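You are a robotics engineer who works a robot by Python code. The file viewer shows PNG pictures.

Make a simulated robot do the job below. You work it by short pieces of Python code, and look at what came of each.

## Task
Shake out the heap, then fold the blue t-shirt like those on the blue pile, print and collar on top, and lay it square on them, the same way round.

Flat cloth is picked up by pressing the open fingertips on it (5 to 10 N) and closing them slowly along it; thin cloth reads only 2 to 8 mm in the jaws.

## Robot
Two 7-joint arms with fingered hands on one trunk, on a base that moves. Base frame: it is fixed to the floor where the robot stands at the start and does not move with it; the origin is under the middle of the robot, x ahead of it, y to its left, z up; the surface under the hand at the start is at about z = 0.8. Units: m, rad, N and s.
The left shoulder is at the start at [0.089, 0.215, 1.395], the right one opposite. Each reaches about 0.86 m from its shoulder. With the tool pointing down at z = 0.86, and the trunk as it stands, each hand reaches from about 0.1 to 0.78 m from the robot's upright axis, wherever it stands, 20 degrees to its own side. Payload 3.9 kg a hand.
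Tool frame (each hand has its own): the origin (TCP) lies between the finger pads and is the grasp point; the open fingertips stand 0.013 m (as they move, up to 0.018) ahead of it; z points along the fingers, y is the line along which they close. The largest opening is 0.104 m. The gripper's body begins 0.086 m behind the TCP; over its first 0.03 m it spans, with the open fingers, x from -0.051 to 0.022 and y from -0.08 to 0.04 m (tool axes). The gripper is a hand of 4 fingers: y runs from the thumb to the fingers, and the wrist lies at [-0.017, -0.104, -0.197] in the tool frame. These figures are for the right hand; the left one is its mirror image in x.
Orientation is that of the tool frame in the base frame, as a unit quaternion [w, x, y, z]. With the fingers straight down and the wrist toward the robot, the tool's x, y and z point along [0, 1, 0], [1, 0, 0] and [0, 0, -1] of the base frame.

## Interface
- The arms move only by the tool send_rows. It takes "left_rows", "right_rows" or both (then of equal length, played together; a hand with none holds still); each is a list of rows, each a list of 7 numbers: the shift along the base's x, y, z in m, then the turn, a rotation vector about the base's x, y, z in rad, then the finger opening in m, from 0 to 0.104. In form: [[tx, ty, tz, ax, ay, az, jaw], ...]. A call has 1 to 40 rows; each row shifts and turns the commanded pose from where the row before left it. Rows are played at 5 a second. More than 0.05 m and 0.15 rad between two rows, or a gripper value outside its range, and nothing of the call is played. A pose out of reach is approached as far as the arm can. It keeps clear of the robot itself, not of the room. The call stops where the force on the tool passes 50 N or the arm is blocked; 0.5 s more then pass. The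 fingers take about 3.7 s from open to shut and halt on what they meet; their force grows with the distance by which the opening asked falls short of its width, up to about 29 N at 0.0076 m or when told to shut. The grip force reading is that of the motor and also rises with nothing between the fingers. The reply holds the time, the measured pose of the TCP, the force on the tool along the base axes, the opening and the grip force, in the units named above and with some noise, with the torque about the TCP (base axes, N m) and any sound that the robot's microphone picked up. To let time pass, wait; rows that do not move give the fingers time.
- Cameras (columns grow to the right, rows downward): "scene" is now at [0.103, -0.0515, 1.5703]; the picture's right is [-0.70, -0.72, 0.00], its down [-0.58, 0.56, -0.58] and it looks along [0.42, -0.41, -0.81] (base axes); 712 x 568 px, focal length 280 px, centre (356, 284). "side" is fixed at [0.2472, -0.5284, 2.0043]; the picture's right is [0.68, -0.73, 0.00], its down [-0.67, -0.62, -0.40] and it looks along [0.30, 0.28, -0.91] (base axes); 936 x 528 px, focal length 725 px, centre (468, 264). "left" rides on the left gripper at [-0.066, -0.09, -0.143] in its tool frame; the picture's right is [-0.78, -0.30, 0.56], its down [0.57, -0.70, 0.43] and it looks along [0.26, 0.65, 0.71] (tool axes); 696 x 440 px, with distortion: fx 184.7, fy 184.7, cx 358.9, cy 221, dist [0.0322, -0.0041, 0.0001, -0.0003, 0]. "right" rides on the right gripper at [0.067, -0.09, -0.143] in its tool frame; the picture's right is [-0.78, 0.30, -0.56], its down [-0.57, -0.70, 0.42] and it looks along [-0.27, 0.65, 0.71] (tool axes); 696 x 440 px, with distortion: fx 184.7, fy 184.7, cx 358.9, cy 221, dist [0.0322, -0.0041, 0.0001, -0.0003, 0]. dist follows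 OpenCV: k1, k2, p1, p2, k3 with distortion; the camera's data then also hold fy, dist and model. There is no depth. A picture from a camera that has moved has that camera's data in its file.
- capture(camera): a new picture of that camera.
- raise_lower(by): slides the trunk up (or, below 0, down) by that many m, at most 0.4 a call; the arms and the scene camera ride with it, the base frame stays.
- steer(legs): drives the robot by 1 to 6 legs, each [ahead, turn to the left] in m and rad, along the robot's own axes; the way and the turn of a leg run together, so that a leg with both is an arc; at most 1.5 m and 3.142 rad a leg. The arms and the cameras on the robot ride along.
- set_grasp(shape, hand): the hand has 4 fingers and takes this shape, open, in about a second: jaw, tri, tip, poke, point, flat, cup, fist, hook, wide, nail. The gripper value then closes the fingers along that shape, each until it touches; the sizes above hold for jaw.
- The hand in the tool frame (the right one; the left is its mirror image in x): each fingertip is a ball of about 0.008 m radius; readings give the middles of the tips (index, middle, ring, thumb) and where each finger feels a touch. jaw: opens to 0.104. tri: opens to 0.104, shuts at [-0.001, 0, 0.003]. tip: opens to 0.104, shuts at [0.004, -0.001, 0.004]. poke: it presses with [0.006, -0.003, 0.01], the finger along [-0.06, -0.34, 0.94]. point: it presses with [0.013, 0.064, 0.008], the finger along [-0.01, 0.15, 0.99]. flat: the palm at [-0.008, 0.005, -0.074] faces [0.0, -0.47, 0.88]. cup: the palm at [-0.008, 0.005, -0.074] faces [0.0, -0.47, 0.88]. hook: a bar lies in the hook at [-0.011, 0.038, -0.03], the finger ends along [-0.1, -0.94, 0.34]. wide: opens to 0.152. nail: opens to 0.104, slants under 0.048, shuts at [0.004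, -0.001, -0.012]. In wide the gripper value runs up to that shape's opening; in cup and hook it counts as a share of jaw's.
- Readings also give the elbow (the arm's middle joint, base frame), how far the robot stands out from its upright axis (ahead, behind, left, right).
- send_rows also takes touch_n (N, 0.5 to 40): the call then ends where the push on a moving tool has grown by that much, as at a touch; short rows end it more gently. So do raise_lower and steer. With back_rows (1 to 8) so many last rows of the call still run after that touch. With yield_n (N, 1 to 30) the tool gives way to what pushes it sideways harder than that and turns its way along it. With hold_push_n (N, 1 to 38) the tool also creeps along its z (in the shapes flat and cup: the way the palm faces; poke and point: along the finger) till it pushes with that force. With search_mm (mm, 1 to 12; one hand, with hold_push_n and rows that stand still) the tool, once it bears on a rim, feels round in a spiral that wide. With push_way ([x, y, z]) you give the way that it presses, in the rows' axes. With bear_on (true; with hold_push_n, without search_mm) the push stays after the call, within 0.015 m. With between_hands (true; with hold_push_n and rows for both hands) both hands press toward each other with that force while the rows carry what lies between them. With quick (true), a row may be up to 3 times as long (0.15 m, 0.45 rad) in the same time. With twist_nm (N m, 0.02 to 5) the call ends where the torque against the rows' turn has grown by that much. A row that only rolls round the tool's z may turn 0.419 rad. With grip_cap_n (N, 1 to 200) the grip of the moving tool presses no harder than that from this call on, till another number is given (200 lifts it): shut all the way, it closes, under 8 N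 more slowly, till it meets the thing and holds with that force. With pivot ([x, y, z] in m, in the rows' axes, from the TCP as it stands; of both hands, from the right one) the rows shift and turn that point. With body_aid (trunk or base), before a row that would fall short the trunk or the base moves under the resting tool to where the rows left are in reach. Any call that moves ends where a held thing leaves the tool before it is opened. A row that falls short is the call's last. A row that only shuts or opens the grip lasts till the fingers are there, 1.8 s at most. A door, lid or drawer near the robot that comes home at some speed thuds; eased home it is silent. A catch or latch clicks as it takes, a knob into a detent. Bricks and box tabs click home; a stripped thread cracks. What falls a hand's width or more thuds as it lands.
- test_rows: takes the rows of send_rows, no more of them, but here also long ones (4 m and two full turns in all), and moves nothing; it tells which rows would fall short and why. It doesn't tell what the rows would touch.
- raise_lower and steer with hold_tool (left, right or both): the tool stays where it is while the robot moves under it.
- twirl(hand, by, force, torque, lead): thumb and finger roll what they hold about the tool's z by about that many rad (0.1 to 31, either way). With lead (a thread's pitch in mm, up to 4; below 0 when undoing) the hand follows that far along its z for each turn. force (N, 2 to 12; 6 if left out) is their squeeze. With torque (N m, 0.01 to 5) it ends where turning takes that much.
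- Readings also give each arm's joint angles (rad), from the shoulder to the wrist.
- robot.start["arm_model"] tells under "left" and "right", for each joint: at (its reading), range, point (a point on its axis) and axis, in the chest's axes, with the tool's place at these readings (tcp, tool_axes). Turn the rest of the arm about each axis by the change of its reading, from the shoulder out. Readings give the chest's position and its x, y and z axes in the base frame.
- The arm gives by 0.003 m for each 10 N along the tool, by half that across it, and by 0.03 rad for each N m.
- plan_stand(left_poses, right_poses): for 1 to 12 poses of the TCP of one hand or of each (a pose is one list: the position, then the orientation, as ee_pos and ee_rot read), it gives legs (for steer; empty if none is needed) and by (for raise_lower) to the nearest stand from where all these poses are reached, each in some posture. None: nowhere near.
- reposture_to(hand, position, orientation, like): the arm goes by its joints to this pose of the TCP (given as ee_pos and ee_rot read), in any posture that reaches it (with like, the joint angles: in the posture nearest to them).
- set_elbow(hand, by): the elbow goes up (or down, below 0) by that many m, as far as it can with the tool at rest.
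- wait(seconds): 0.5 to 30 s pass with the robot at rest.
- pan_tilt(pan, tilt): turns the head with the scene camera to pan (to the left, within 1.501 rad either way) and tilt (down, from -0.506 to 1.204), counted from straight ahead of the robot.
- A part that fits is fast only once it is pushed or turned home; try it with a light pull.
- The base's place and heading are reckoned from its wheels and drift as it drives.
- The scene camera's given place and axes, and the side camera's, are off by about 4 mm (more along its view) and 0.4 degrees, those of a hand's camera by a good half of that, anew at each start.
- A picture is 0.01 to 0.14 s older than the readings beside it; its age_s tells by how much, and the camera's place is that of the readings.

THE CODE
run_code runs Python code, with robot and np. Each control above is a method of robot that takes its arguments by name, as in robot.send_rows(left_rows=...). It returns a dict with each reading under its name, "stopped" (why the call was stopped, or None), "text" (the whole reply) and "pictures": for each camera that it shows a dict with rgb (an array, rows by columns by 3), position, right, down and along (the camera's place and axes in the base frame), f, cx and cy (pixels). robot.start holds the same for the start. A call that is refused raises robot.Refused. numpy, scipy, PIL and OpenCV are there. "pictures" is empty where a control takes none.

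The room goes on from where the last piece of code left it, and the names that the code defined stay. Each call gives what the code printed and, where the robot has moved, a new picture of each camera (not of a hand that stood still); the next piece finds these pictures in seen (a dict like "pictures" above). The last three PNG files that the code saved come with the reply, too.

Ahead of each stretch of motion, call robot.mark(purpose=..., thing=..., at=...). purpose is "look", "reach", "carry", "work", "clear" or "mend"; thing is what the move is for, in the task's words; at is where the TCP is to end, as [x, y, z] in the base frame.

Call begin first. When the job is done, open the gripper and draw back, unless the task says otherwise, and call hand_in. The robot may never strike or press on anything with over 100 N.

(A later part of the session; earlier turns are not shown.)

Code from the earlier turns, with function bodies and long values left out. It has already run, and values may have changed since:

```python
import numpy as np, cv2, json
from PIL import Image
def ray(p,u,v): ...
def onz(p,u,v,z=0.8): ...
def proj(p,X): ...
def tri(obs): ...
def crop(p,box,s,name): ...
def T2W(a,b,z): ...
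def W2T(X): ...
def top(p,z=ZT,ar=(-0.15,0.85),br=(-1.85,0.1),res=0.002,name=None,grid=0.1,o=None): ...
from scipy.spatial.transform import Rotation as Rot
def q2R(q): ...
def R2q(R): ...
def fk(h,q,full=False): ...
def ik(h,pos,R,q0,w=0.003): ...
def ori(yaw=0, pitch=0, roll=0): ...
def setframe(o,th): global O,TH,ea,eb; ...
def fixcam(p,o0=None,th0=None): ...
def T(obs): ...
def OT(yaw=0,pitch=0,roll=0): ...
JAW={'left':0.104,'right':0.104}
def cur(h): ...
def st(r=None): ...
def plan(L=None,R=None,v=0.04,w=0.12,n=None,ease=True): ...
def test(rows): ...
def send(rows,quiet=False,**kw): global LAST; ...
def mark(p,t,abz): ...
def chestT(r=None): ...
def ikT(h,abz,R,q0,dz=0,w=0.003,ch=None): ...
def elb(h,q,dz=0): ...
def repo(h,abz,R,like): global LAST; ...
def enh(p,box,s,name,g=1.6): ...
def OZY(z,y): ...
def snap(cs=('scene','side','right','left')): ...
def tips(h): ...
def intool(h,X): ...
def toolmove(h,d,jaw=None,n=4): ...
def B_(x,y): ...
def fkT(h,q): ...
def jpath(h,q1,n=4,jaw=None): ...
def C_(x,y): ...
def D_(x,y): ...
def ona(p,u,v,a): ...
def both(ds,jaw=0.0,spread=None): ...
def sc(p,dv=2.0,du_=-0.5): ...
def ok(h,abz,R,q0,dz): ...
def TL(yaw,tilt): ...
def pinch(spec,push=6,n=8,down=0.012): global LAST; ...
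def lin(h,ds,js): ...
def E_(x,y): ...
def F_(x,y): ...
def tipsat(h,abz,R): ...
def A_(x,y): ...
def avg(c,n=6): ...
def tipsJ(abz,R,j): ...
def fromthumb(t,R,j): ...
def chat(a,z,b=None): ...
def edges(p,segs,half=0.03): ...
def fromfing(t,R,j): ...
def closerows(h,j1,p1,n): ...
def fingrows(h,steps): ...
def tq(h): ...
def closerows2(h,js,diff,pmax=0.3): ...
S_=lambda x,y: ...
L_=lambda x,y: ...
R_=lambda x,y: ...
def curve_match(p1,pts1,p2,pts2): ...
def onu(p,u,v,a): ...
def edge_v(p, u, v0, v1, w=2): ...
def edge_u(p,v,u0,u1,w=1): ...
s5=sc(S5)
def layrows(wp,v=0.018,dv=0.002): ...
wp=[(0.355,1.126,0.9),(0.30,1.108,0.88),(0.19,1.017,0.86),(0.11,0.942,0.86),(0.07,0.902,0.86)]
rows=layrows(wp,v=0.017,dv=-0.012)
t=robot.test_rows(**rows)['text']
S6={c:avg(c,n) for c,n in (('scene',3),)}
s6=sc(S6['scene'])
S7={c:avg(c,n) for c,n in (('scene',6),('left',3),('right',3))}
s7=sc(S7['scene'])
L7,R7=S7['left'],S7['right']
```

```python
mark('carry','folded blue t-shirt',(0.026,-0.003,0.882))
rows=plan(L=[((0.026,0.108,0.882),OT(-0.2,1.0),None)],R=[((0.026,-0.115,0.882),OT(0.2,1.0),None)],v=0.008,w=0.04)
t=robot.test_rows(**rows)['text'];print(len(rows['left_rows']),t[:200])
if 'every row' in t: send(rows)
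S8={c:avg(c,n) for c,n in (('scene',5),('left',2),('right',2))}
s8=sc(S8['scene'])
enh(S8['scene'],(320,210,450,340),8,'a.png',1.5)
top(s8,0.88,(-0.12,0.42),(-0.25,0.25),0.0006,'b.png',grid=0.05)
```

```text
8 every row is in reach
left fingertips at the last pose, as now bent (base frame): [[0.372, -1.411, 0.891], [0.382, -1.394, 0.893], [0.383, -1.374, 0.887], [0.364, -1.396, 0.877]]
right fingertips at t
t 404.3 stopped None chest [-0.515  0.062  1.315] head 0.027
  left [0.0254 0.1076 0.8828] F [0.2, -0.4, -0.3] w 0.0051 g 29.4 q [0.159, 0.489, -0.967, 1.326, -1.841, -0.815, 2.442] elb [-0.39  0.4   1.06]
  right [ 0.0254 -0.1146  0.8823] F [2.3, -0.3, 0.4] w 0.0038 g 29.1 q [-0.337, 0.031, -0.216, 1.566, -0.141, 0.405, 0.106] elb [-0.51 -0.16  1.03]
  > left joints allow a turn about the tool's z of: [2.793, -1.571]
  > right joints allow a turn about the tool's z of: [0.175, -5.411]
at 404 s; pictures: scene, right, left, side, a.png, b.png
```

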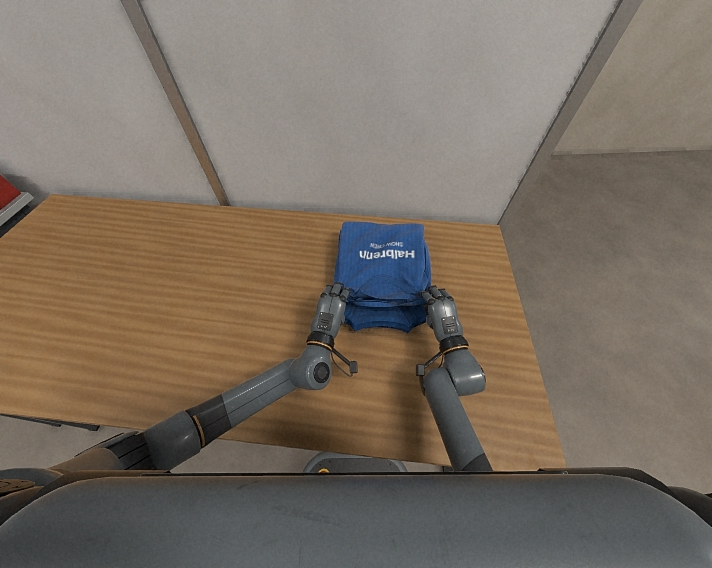

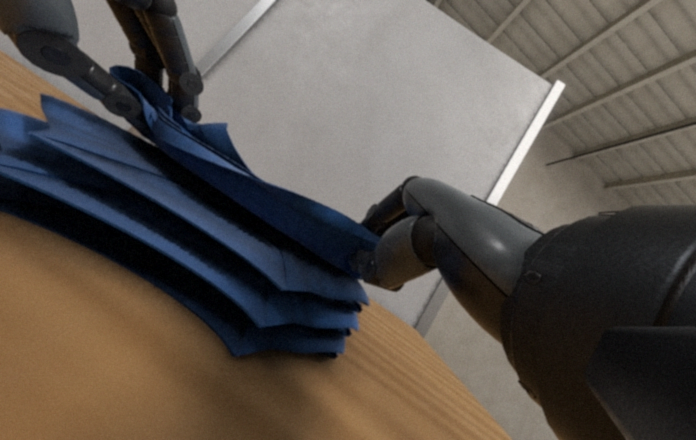

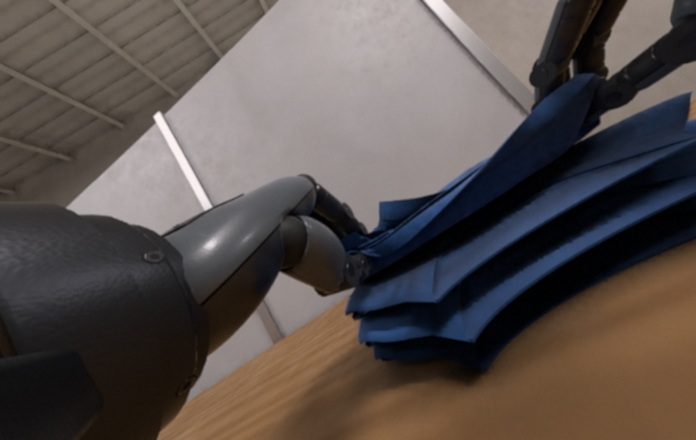

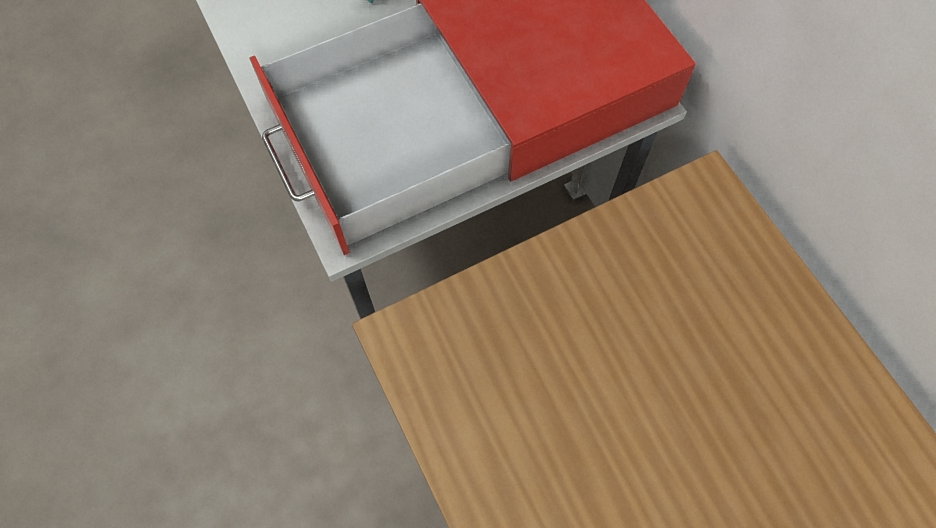

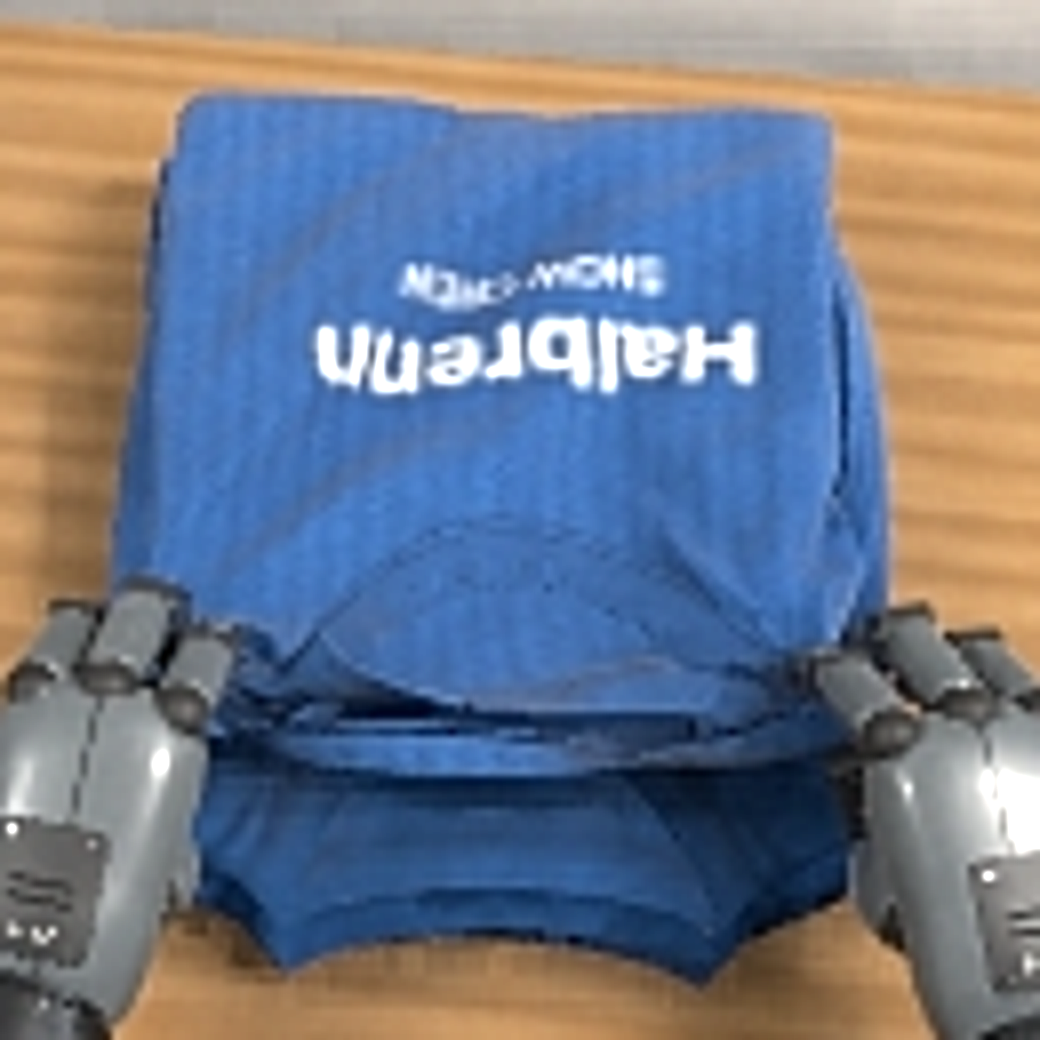

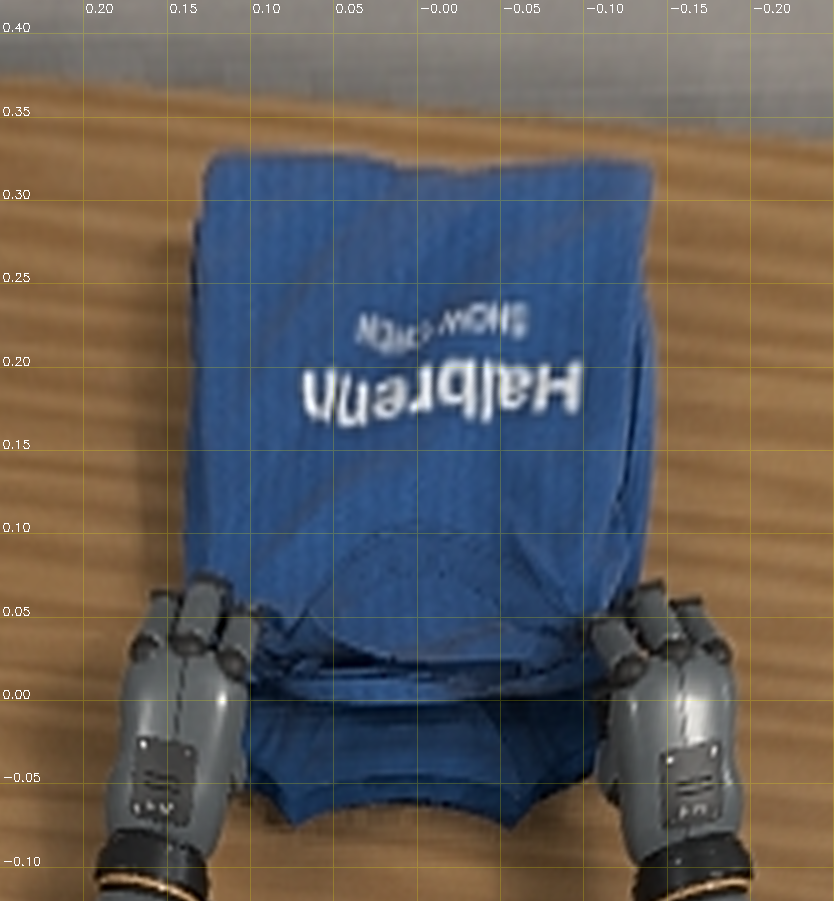

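```python
mark('carry','folded blue t-shirt',(0.012,-0.003,0.884))
RL,RR=OT(-0.2,1.0),OT(0.2,1.0)
rows=plan(L=[((0.012,0.109,0.884),RL,None)],R=[((0.012,-0.115,0.884),RR,None)],v=0.006)
t=robot.test_rows(**rows)['text'];print(len(rows['left_rows']),t[:60])
assert 'every row' in t
send(rows,quiet=True)
th={h:W2T(tips(h)[3]) for h in('left','right')};print(th)
j=0.04
oL=fromthumb(th['left']+[0,0,0.001],RL,j);oR=fromthumb(th['right']+[0,0,0.001],RR,j)
print(oL,oR)
mark('clear','folded blue t-shirt',(oL[0]-0.09,-0.003,oL[2]))
rows=plan(L=[(oL,RL,j)],R=[(oR,RR,j)],n=8,ease=False)
send(rows)
rows=plan(L=[(oL+[-0.05,0.008,0],RL,j),(oL+[-0.095,0.025,0.008],OT(-0.2,0.92),j)],R=[(oR+[-0.05,-0.008,0],RR,j),(oR+[-0.095,-0.025,0.008],OT(0.2,0.92),j)],v=0.012)
t=robot.test_rows(**rows)['text'];print(len(rows['left_rows']),t[:200])
if 'every row' in t: send(rows)
S9={c:avg(c,n) for c,n in (('scene',6),('left',2),('right',2))}
s9=sc(S9['scene'])
enh(S9['scene'],(320,210,450,340),8,'a.png',1.5)
top(s9,0.875,(-0.12,0.42),(-0.25,0.25),0.0006,'b.png',grid=0.05)
```

```text
4 every row is in reach
left fingertips at the last pose, as n
{'left': array([0.01022962, 0.11137043, 0.87922268]), 'right': array([ 0.01198099, -0.11573682,  0.88139327])}
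[0.02258243 0.10886639 0.90540478] [ 0.02433379 -0.11323278  0.90757536]
t 407.5 stopped None chest [-0.515  0.062  1.315] head 0.027
  left [0.0233 0.1085 0.9058] F [-0.5, 0.5, -0.3] w 0.0381 g 0.0 q [0.133, 0.518, -0.942, 1.426, -1.798, -0.782, 2.368] elb [-0.4   0.41  1.06]
  right [ 0.0248 -0.114   0.9078] F [1.2, 0.1, -0.4] w 0.0389 g 0.1 q [-0.365, 0.038, -0.227, 1.658, -0.155, 0.349, 0.131] elb [-0.52 -0.16  1.03]
  > left joints allow a turn about the tool's z of: [2.793, -1.396]
  > right joints allow a turn about the tool's z of: [0.175, -5.411]
10 every row is in reach
left fingertips at the last pose, as now bent (base frame): [[0.292, -1.363, 0.932], [0.302, -1.346, 0.933], [0.309, -1.326, 0.935], [0.265, -1.339, 0.888]]
right fingertips at t
t 410.1 stopped None chest [-0.515  0.061  1.315] head 0.027
  left [-0.0725  0.1339  0.9131] F [0.0, 0.4, -0.3] w 0.0383 g 0.1 q [-0.105, 0.696, -0.958, 1.738, -1.742, -0.803, 2.239] elb [-0.47  0.45  1.08]
  right [-0.0706 -0.138   0.9161] F [1.5, 0.1, -0.6] w 0.0392 g 0.0 q [-0.677, 0.134, -0.271, 1.929, -0.201, 0.312, 0.194] elb [-0.61 -0.18  1.07]
  > left joints allow a turn about the tool's z of: [5.934, -1.745]
  > right joints allow a turn about the tool's z of: [0.175, -5.411]
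at 410 s; pictures: scene, right, left, side, a.png, b.png
```

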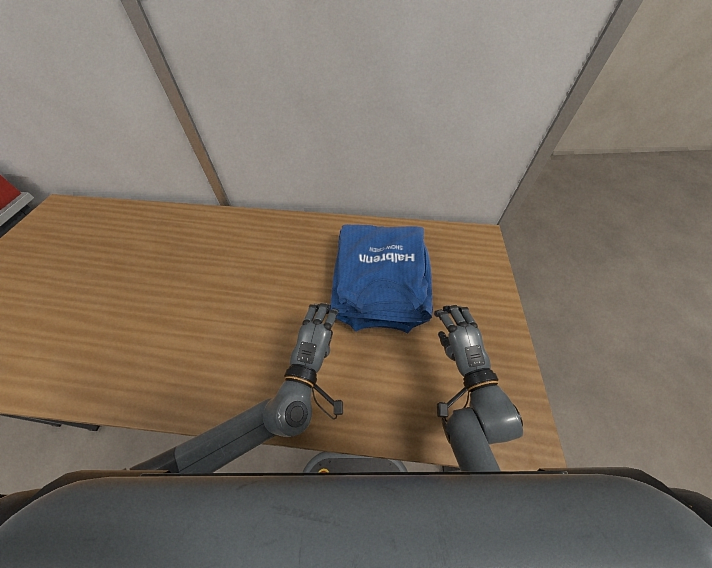

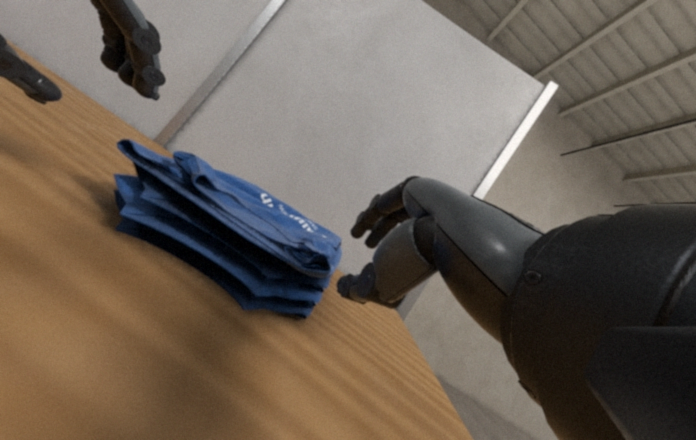

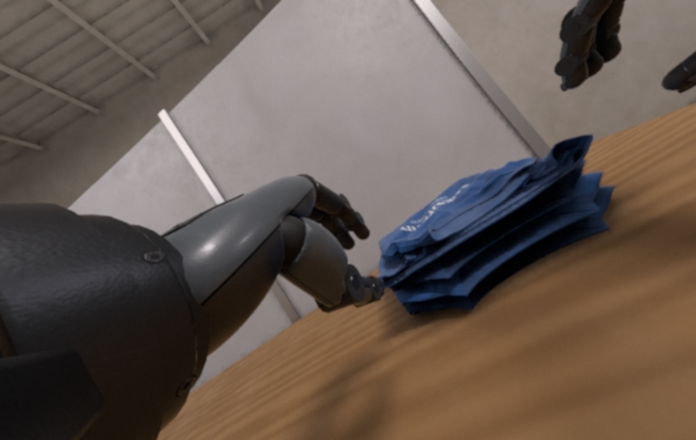

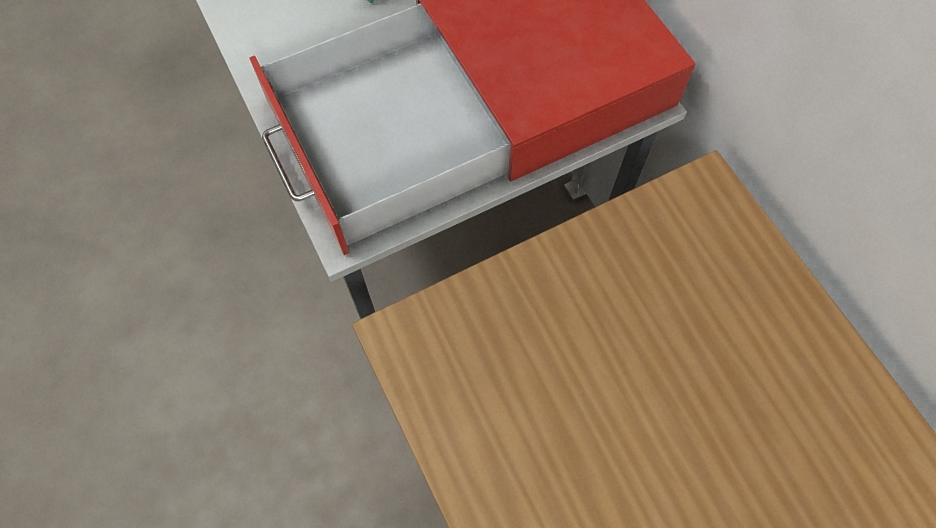

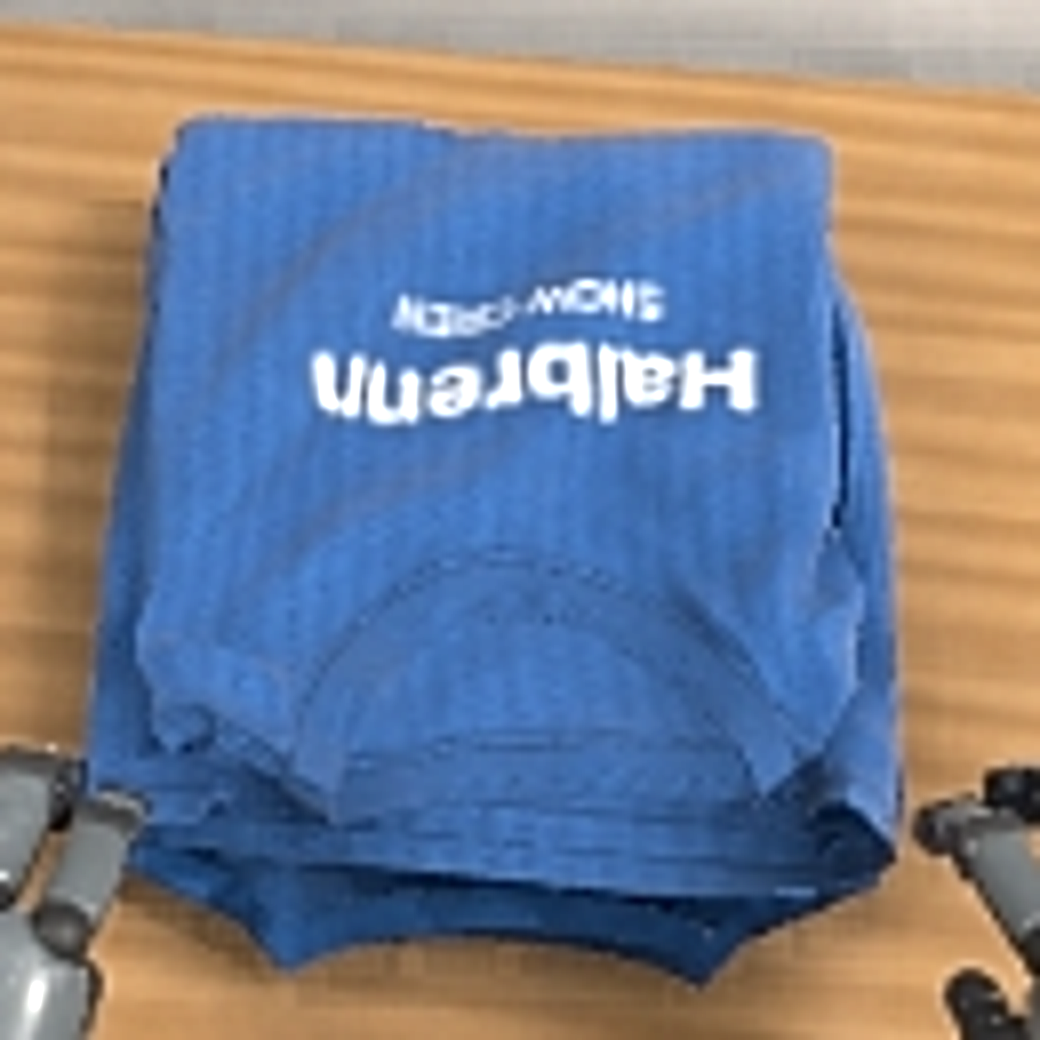

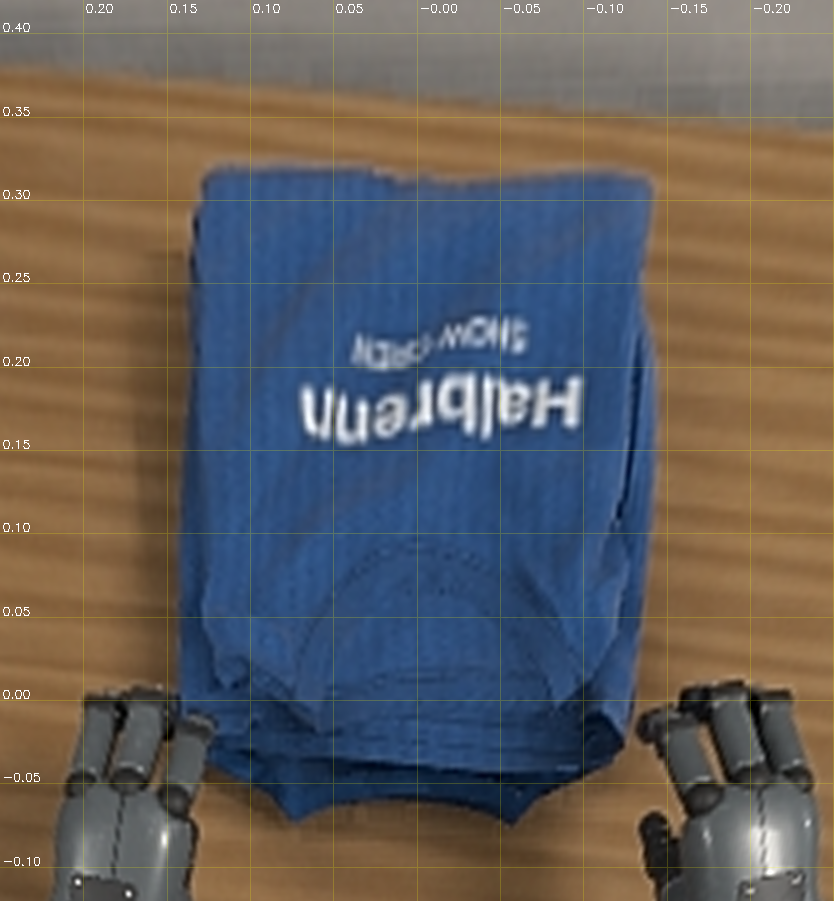

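```python
L9,R9=S9['left'],S9['right']
enh(L9,(360,110,640,340),4.2,'a.png',1.9)
enh(R9,(90,110,370,340),4.2,'b.png',1.9)
print('H',T([(s9,320+727/8,210+380/8),(L9,463,188)]))
print('n',T([(s9,320+338/8,210+385/8),(R9,266,198)]))
print('hem R top',T([(s9,320+835/8,210+803/8),(L9,590,137)]))
print('hem L',T([(s9,320+95/8,210+800/8),(R9,122,141)]))
```

```text
H (array([ 0.158, -0.087,  0.895]), [array([0.9, 0.5]), array([-1.6,  0.7])])
n (array([0.159, 0.056, 0.891]), [array([ 1. , -0.6]), array([-1.8, -0.5])])
hem R top (array([-0.028, -0.113,  0.886]), [array([3.8, 4.4]), array([-22.5,   7.6])])
hem L (array([-0.014,  0.138,  0.874]), [array([-0.4,  0.5]), array([2.4, 0.6])])
at 410 s; pictures: a.png, b.png
```

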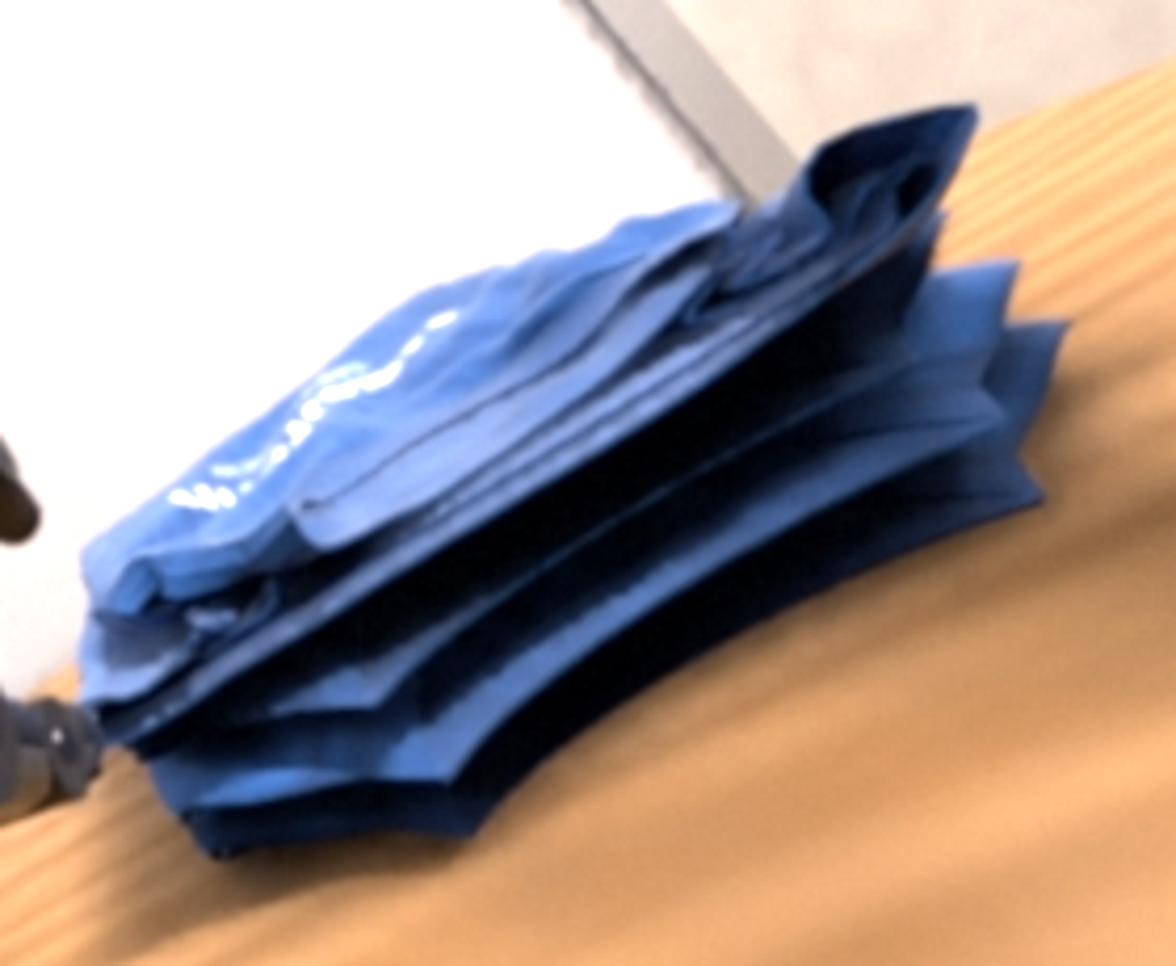

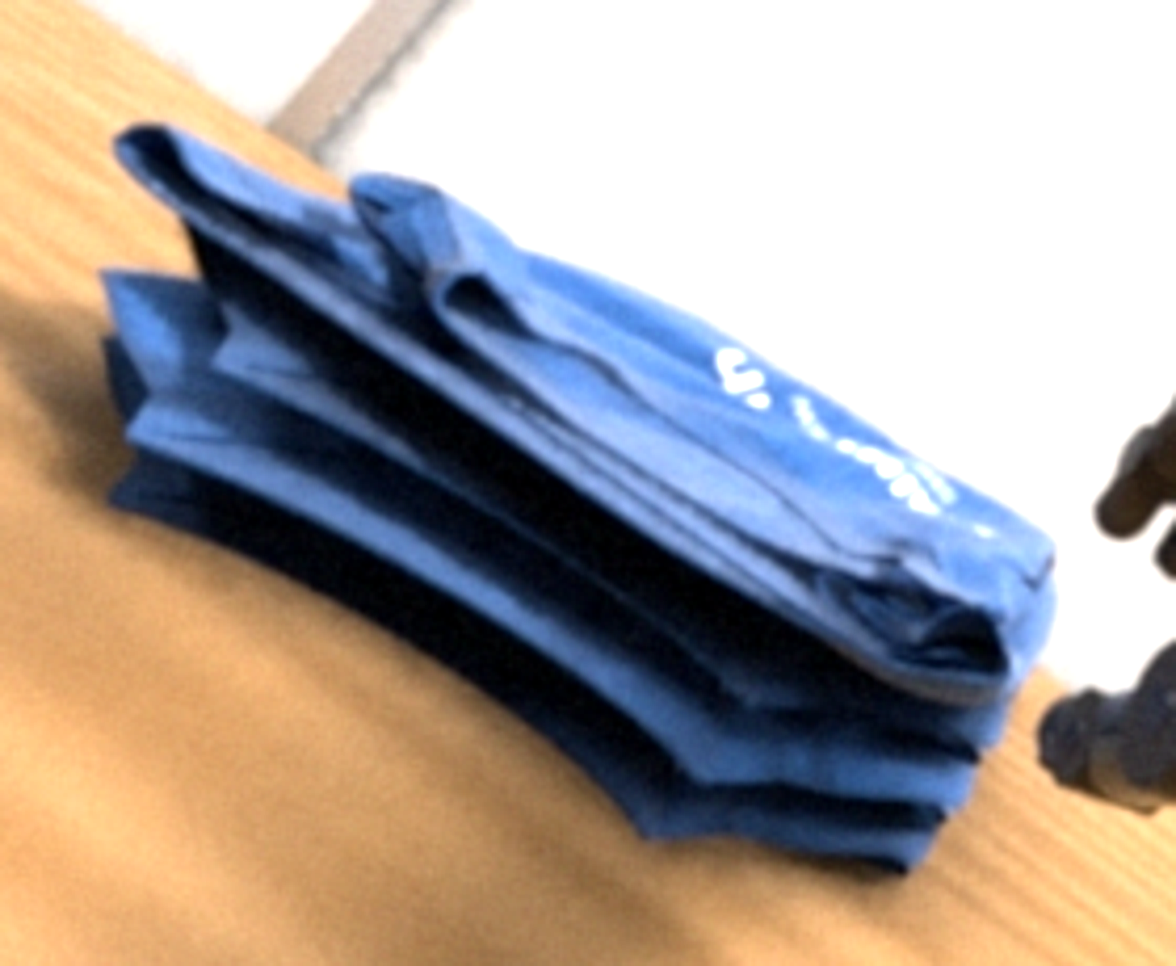

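```python
far=np.array([(180,122),(300,118),(420,122),(470,133),(560,140),(680,132),(780,133),(828,148)])/8+[320,210]
silL=np.array([(85,550),(150,485),(240,425),(330,355),(400,300),(450,278)])/4.2+[360,110]
silR=np.array([(530,250),(650,292),(760,350),(880,425),(980,480),(1045,530)])/4.2+[90,110]
curve_match(L9,[tuple(np.round(x,1)) for x in silL],s9,far)
curve_match(R9,[tuple(np.round(x,1)) for x in silR],s9,far)
print('neck L',T([(s9,320+337/8,210+822/8),(L9,360+322/4.2,110+548/4.2),(R9,90+437/4.2,110+305/4.2)]))
print('neck R',T([(s9,320+767/8,210+797/8),(L9,360+738/4.2,110+205/4.2)]))
print('hem R',T([(s9,320+893/8,210+860/8),(L9,360+975/4.2,110+107/4.2),(R9,90+1003/4.2,110+675/4.2)]))
print('pile top neck L',T([(L9,360+378/4.2,110+705/4.2),(R9,90+215/4.2,110+368/4.2)]))
print('pile mid neck L',T([(L9,360+452/4.2,110+780/4.2),(R9,90+128/4.2,110+440/4.2)]))
print('pile low neck L',T([(L9,360+475/4.2,110+835/4.2),(R9,90+108/4.2,110+500/4.2)]))
im=top(s9,0.882,(-0.10,0.38),(-0.2,0.2),0.0005,None,grid=0)
im=np.clip(im*1.4,0,255).astype(np.uint8)
ref=top(s5,0.85,(-0.10,0.38),(-0.2,0.2),0.0005,None,grid=0)
m=((ref[...,2].astype(int)-ref[...,0]>15)|(ref.min(2)>110)).astype(np.uint8);m[:60]=0
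n,lab=cv2.connectedComponents(m);m=(lab==lab[480,400]).astype(np.uint8)
cs,_=cv2.findContours(m,cv2.RETR_EXTERNAL,cv2.CHAIN_APPROX_NONE)
im=np.ascontiguousarray(im);cv2.drawContours(im,cs,-1,(255,0,0),1);Image.fromarray(im).save('a.png')
```

```text
(np.float64(380.2), np.float64(241.0)) [3.000e-01 3.436e+02 2.252e+02] [0.296 0.121 0.891]
(np.float64(395.7), np.float64(225.5)) [1.000e-01 3.631e+02 2.249e+02] [0.286 0.058 0.903]
(np.float64(417.1), np.float64(211.2)) [3.000e-01 3.850e+02 2.271e+02] [ 0.278 -0.012  0.902]
(np.float64(438.6), np.float64(194.5)) [2.000e-01 4.085e+02 2.265e+02] [ 0.278 -0.085  0.907]
(np.float64(455.2), np.float64(181.4)) [  2.5 423.5 228.5] [ 0.264 -0.132  0.911]
(np.float64(467.1), np.float64(176.2)) [ 17.5 423.5 228.5] [ 0.257 -0.144  0.909]
(np.float64(216.2), np.float64(169.5)) [ 54.2 342.5 225.2] [0.229 0.156 0.903]
(np.float64(244.8), np.float64(179.5)) [ 22.4 342.5 225.2] [0.266 0.141 0.9  ]
(np.float64(271.0), np.float64(193.3)) [2.000e-01 3.499e+02 2.250e+02] [0.291 0.1   0.897]
(np.float64(299.5), np.float64(211.2)) [  0.  379.  226.6] [0.281 0.007 0.902]
(np.float64(323.3), np.float64(224.3)) [2.000e-01 4.033e+02 2.266e+02] [ 0.274 -0.068  0.91 ]
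(np.float64(338.8), np.float64(236.2)) [  0.  420.3 227.5] [ 0.274 -0.122  0.907]
neck L (array([-0.021,  0.055,  0.877]), [array([ 0.6, -0.2]), array([-1.5, -0.6]), array([-2.4,  0.6])])
neck R (array([-0.019, -0.084,  0.892]), [array([1. , 0.8]), array([-3.9,  1.5])])
hem R (array([-0.036, -0.124,  0.883]), [array([1. , 0.7]), array([-4.5,  0.9]), array([-1.3,  0.3])])
pile top neck L (array([-0.038,  0.07 ,  0.841]), [array([-1.2, -1.5]), array([-2. ,  1.3])])
pile mid neck L (array([-0.046,  0.068,  0.821]), [array([-1.7, -2. ]), array([-2.9,  1.7])])
pile low neck L (array([-0.037,  0.07 ,  0.803]), [array([-1.8, -2.2]), array([-3. ,  1.7])])
at 410 s; pictures: a.png
```

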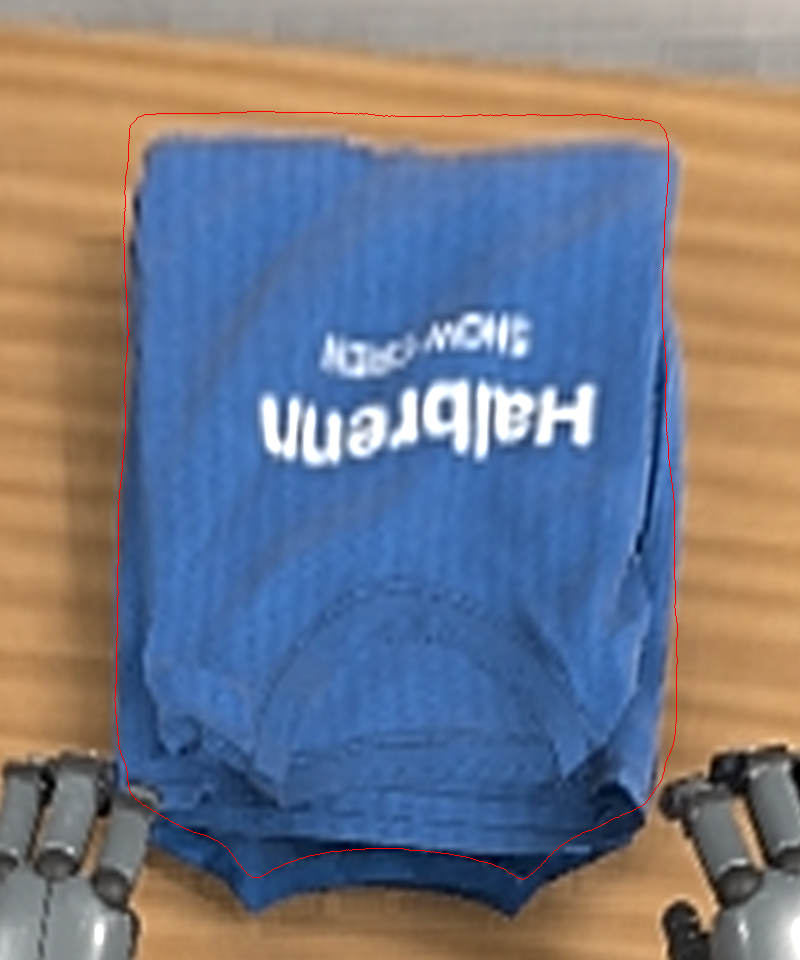

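```python
names=[]
for k,v in list(globals().items()):
    if isinstance(v,dict):
        if 'rgb' in v: names.append((k,'pic',v['rgb'].shape[:2]))
        elif any(isinstance(x,dict) and 'rgb' in x for x in v.values()): names.append((k,list(v.keys())))
print(names[-60:])
```

```text
[('A', ['scene', 'right', 'left']), ('p', 'pic', (440, 696)), ('P1', ['scene', 'right', 'left', 'side']), ('ps', 'pic', (568, 712)), ('s0', 'pic', (568, 712)), ('sd0', 'pic', (528, 936)), ('pic', 'pic', (440, 696)), ('P2', ['scene', 'side', 'right', 'left']), ('sd', 'pic', (528, 936)), ('P3', ['scene', 'side', 'right', 'left']), ('P4', ['scene', 'side', 'right', 'left']), ('pr4', 'pic', (440, 696)), ('P5', ['side', 'right', 'left']), ('P6', ['scene', 'side', 'right', 'left']), ('P7', ['scene', 'side', 'right', 'left']), ('s', 'pic', (568, 712)), ('P8', ['scene', 'side', 'right', 'left']), ('P9', ['scene', 'left', 'side']), ('P10', ['scene', 'left']), ('P11', ['scene', 'left']), ('P12', ['scene', 'left']), ('P13', ['scene', 'side', 'right', 'left']), ('P14', ['scene']), ('Q1', ['scene', 'side', 'right', 'left']), ('Q2', ['scene', 'right', 'left', 'side']), ('Q3', ['scene', 'side', 'right', 'left']), ('Q4', ['right']), ('Q5', ['scene', 'side', 'right', 'left']), ('Q6', ['scene', 'side', 'right', 'left']), ('Q7', ['scene', 'side', 'right', 'left']), ('Q8', ['right']), ('Q9', ['scene', 'side', 'right', 'left']), ('Q10', ['scene', 'side', 'right', 'left']), ('Q11', ['scene', 'side', 'right', 'left']), ('Q12', ['scene', 'side', 'right', 'left']), ('pa', 'pic', (568, 712)), ('pS', 'pic', (568, 712)), ('Q13', 'pic', (440, 696)), ('ph', 'pic', (440, 696)), ('l', 'pic', (440, 696)), ('so', 'pic', (568, 712)), ('S2', ['scene', 'left', 'right']), ('S3', ['scene', 'right', 'left']), ('s3', 'pic', (568,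 712)), ('S4', ['scene', 'right', 'left']), ('s4', 'pic', (568, 712)), ('S5', 'pic', (568, 712)), ('s5', 'pic', (568, 712)), ('S6', ['scene']), ('s6', 'pic', (568, 712)), ('S7', ['scene', 'left', 'right']), ('s7', 'pic', (568, 712)), ('L7', 'pic', (440, 696)), ('R7', 'pic', (440, 696)), ('S8', ['scene', 'left', 'right']), ('s8', 'pic', (568, 712)), ('S9', ['scene', 'left', 'right']), ('s9', 'pic', (568, 712)), ('L9', 'pic', (440, 696)), ('R9', 'pic', (440, 696))]
at 410 s; pictures: none, as the robot has not moved
```

```python
mark('work','fold of the blue t-shirt',(0.2,0.0,0.84))
LAST=robot.set_grasp(shape='flat',hand='left')
LAST=robot.set_grasp(shape='flat',hand='right')
st()
print(LAST['left_fingertips'],LAST['right_fingertips'],LAST['left_gripper_width'],LAST['right_gripper_width'])
for h in('left','right'): print(np.round([W2T(x) for x in tips(h)],3))
```

```text
t 411.9 stopped None chest [-0.515  0.062  1.315] head 0.027
  left [-0.0724  0.1337  0.9133] F [-0.1, 0.4, -0.3] w 0.0 g 0.0 q [-0.105, 0.696, -0.958, 1.738, -1.742, -0.803, 2.239] elb [-0.47  0.45  1.08]
  right [-0.0706 -0.1379  0.916 ] F [1.4, 0.0, -0.3] w 0.0961 g 0.1 q [-0.675, 0.134, -0.271, 1.927, -0.199, 0.312, 0.192] elb [-0.61 -0.18  1.07]
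[[-0.0159, 0.0932, -0.021], [0.0108, 0.105, -0.0196], [0.0381, 0.0969, -0.0247], [-0.0412, 0.0559, -0.0461]] [[0.0153, 0.0922, -0.0188], [-0.0123, 0.1019, -0.015], [-0.0385, 0.0898, -0.0167], [0.0448, 0.0544, -0.0457]] 0.0 0.0961
[[-0.037  0.111  1.   ]
 [-0.023  0.135  1.009]
 [-0.026  0.164  1.005]
 [-0.084  0.094  0.986]]
[[-0.033 -0.115  1.001]
 [-0.019 -0.14   1.006]
 [-0.023 -0.168  0.997]
 [-0.083 -0.095  0.987]]
at 412 s; pictures: scene, right, left, side
```

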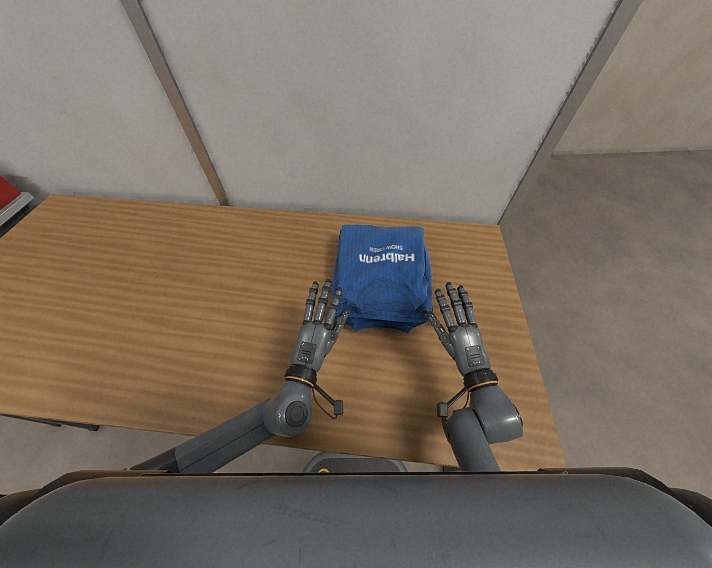

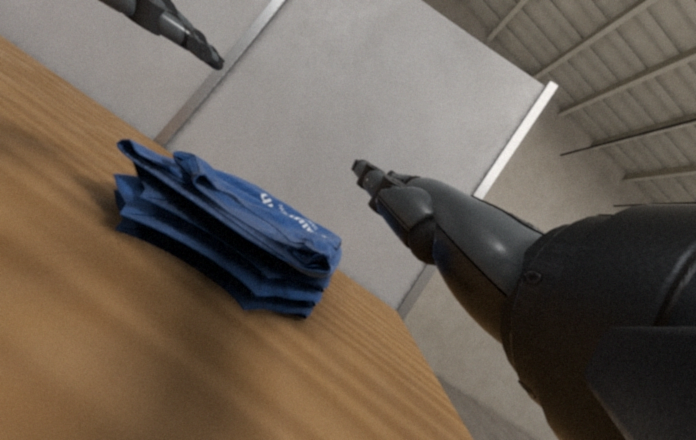

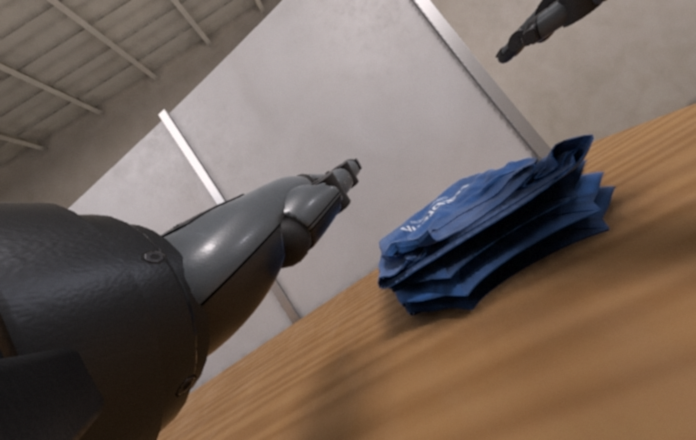

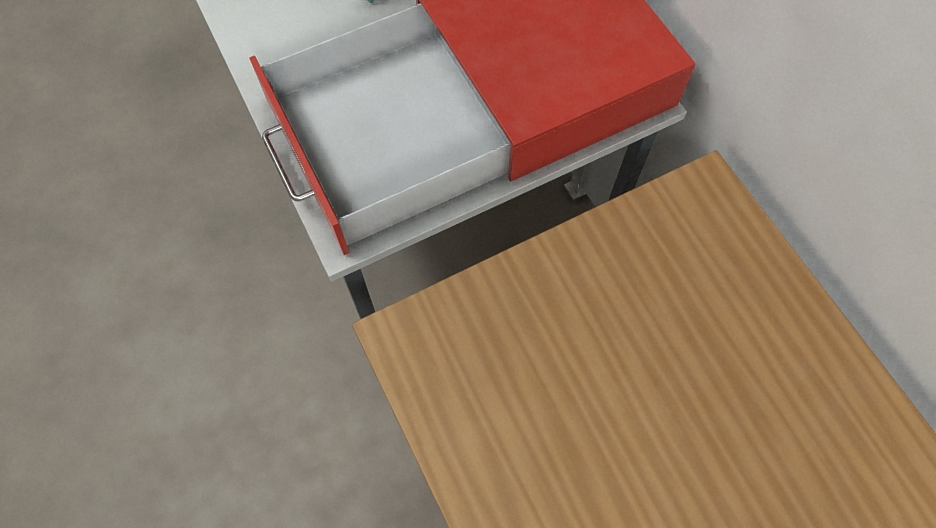

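```python
JAW['left']=JAW['right']=0.104
def flatpose(h,tip,p,yaw=0.2):
    sg=1 if h=='left' else -1
    R=OT(-yaw*sg,p);return W2T(T2W(*tip)-R.apply([0.011*sg,0.105,-0.019])),R
def wpf(h,u,v,z,p):
    x,R=flatpose(h,(u,v,z),p);return (x,R,0.104)
def lows(rows):
    for h in('left','right'):
        sg=1 if h=='left' else -1
        p,R=cur(h);pts=np.array([[-0.066*sg,-0.09,-0.143],[0.017*sg,-0.104,-0.197],[0.008*sg,0.005,-0.074],[-0.043*sg,0.055,-0.046],[0.011*sg,0.105,-0.019]]);rad=np.array([0.02,0.045,0.005,0.008,0.008])
        out=[]
        for r in rows[h+'_rows']:
            p=p+r[:3];R=Rot.from_rotvec(r[3:6])*R
            out.append([W2T(p+R.apply(x))-[0,0,q] for x,q in zip(pts,rad)])
        out=np.array(out);print(h,'lowest z (cam,wrist,palm,thumb,tip)',np.round(out[:,:,2].min(0),3),'end',np.round(out[-1],3).tolist())
rows=plan(L=[wpf('left',0.12,0.108,1.015,0.65),wpf('left',0.25,0.088,0.975,0.42),wpf('left',0.292,0.084,0.93,0.34)],
          R=[wpf('right',0.12,-0.114,1.015,0.65),wpf('right',0.25,-0.093,0.975,0.42),wpf('right',0.292,-0.09,0.93,0.34)],v=0.03,w=0.07)
lows(rows)
t=robot.test_rows(**rows)['text'];print(len(rows['left_rows']),t[:200])
```

```text
left lowest z (cam,wrist,palm,thumb,tip) [0.917 0.914 0.944 0.931 0.922] end [[0.056, 0.053, 0.962], [0.042, 0.141, 0.983], [0.181, 0.103, 0.944], [0.226, 0.042, 0.931], [0.292, 0.084, 0.922]]
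right lowest z (cam,wrist,palm,thumb,tip) [0.919 0.917 0.944 0.931 0.922] end [[0.056, -0.059, 0.962], [0.042, -0.147, 0.983], [0.181, -0.109, 0.944], [0.226, -0.048, 0.931], [0.292, -0.09, 0.922]]
12 every row is in reach
left fingertips at the last pose, as now bent (base frame): [[0.592, -1.514, 0.928], [0.615, -1.496, 0.93], [0.62, -1.466, 0.932], [0.542, -1.516, 0.939]]
right fingertips at the
at 412 s; pictures: scene, side
```

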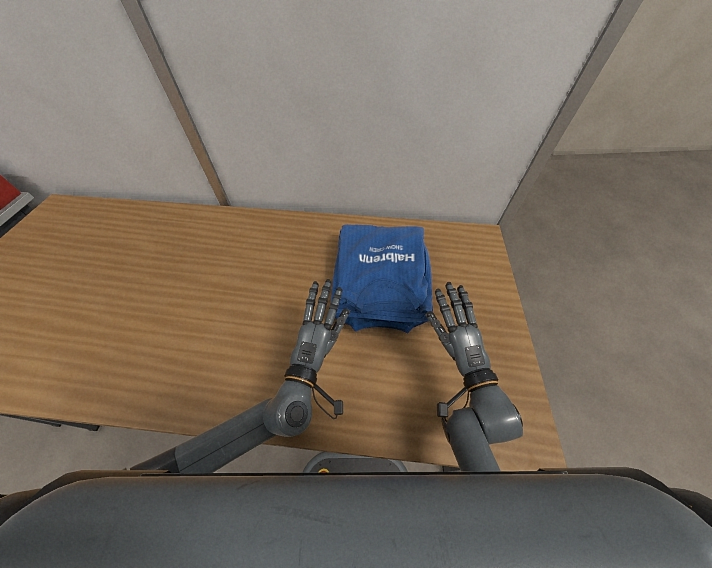

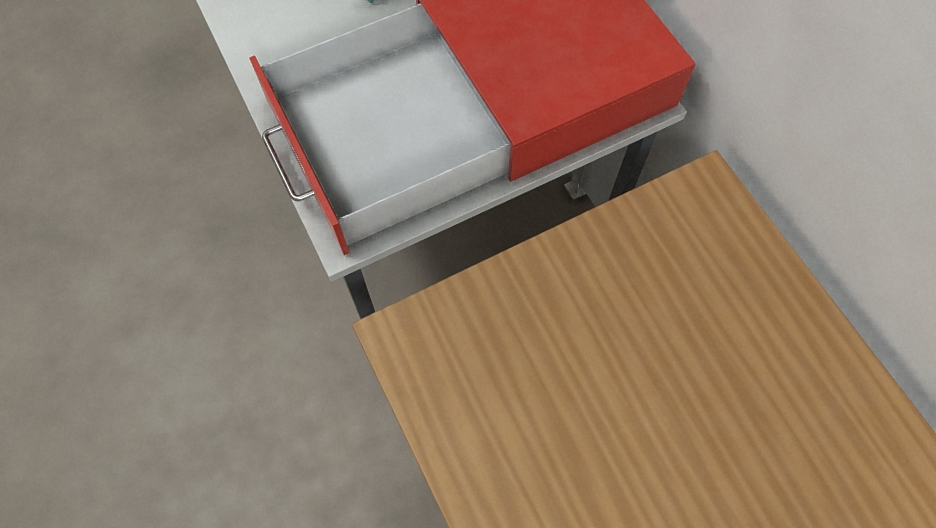

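```python
x,_=flatpose('left',(0.292,0.084,0.878),0.34)
mark('work','fold of the blue t-shirt',x)
send(rows,quiet=True)
dn=[[0,0,-0.005,0,0,0,0.104]]*11
send({'left_rows':dn,'right_rows':dn},touch_n=5)
for h in('left','right'): print(np.round([W2T(x) for x in tips(h)],3))
S10={c:avg(c,n) for c,n in (('scene',3),)}
enh(S10['scene'],(320,200,450,340),7,'a.png',1.5)
```

```text
t 417.5 stopped None chest [-0.516  0.062  1.315] head 0.027
  left [0.198  0.0918 0.8246] F [-1.2, -0.3, 3.7] w 0.0 g 0.0 q [0.663, 0.11, -0.867, 0.682, -0.487, -0.349, 1.326] elb [-0.25  0.28  1.1 ]
  right [ 0.1991 -0.0965  0.8254] F [0.1, -0.1, 4.1] w 0.0 g 0.0 q [0.403, 0.18, -0.337, 1.014, 0.031, -0.356, 0.33] elb [-0.29 -0.19  1.06]
  > left joints allow a turn about the tool's z of: [0.873, -0.698]
  > right joints allow a turn about the tool's z of: [0.349, -0.349]
[[0.275 0.058 0.881]
 [0.292 0.083 0.88 ]
 [0.288 0.113 0.881]
 [0.226 0.043 0.887]]
[[ 0.276 -0.063  0.882]
 [ 0.293 -0.087  0.882]
 [ 0.288 -0.118  0.882]
 [ 0.226 -0.049  0.888]]
at 418 s; pictures: scene, right, left, side, a.png
```

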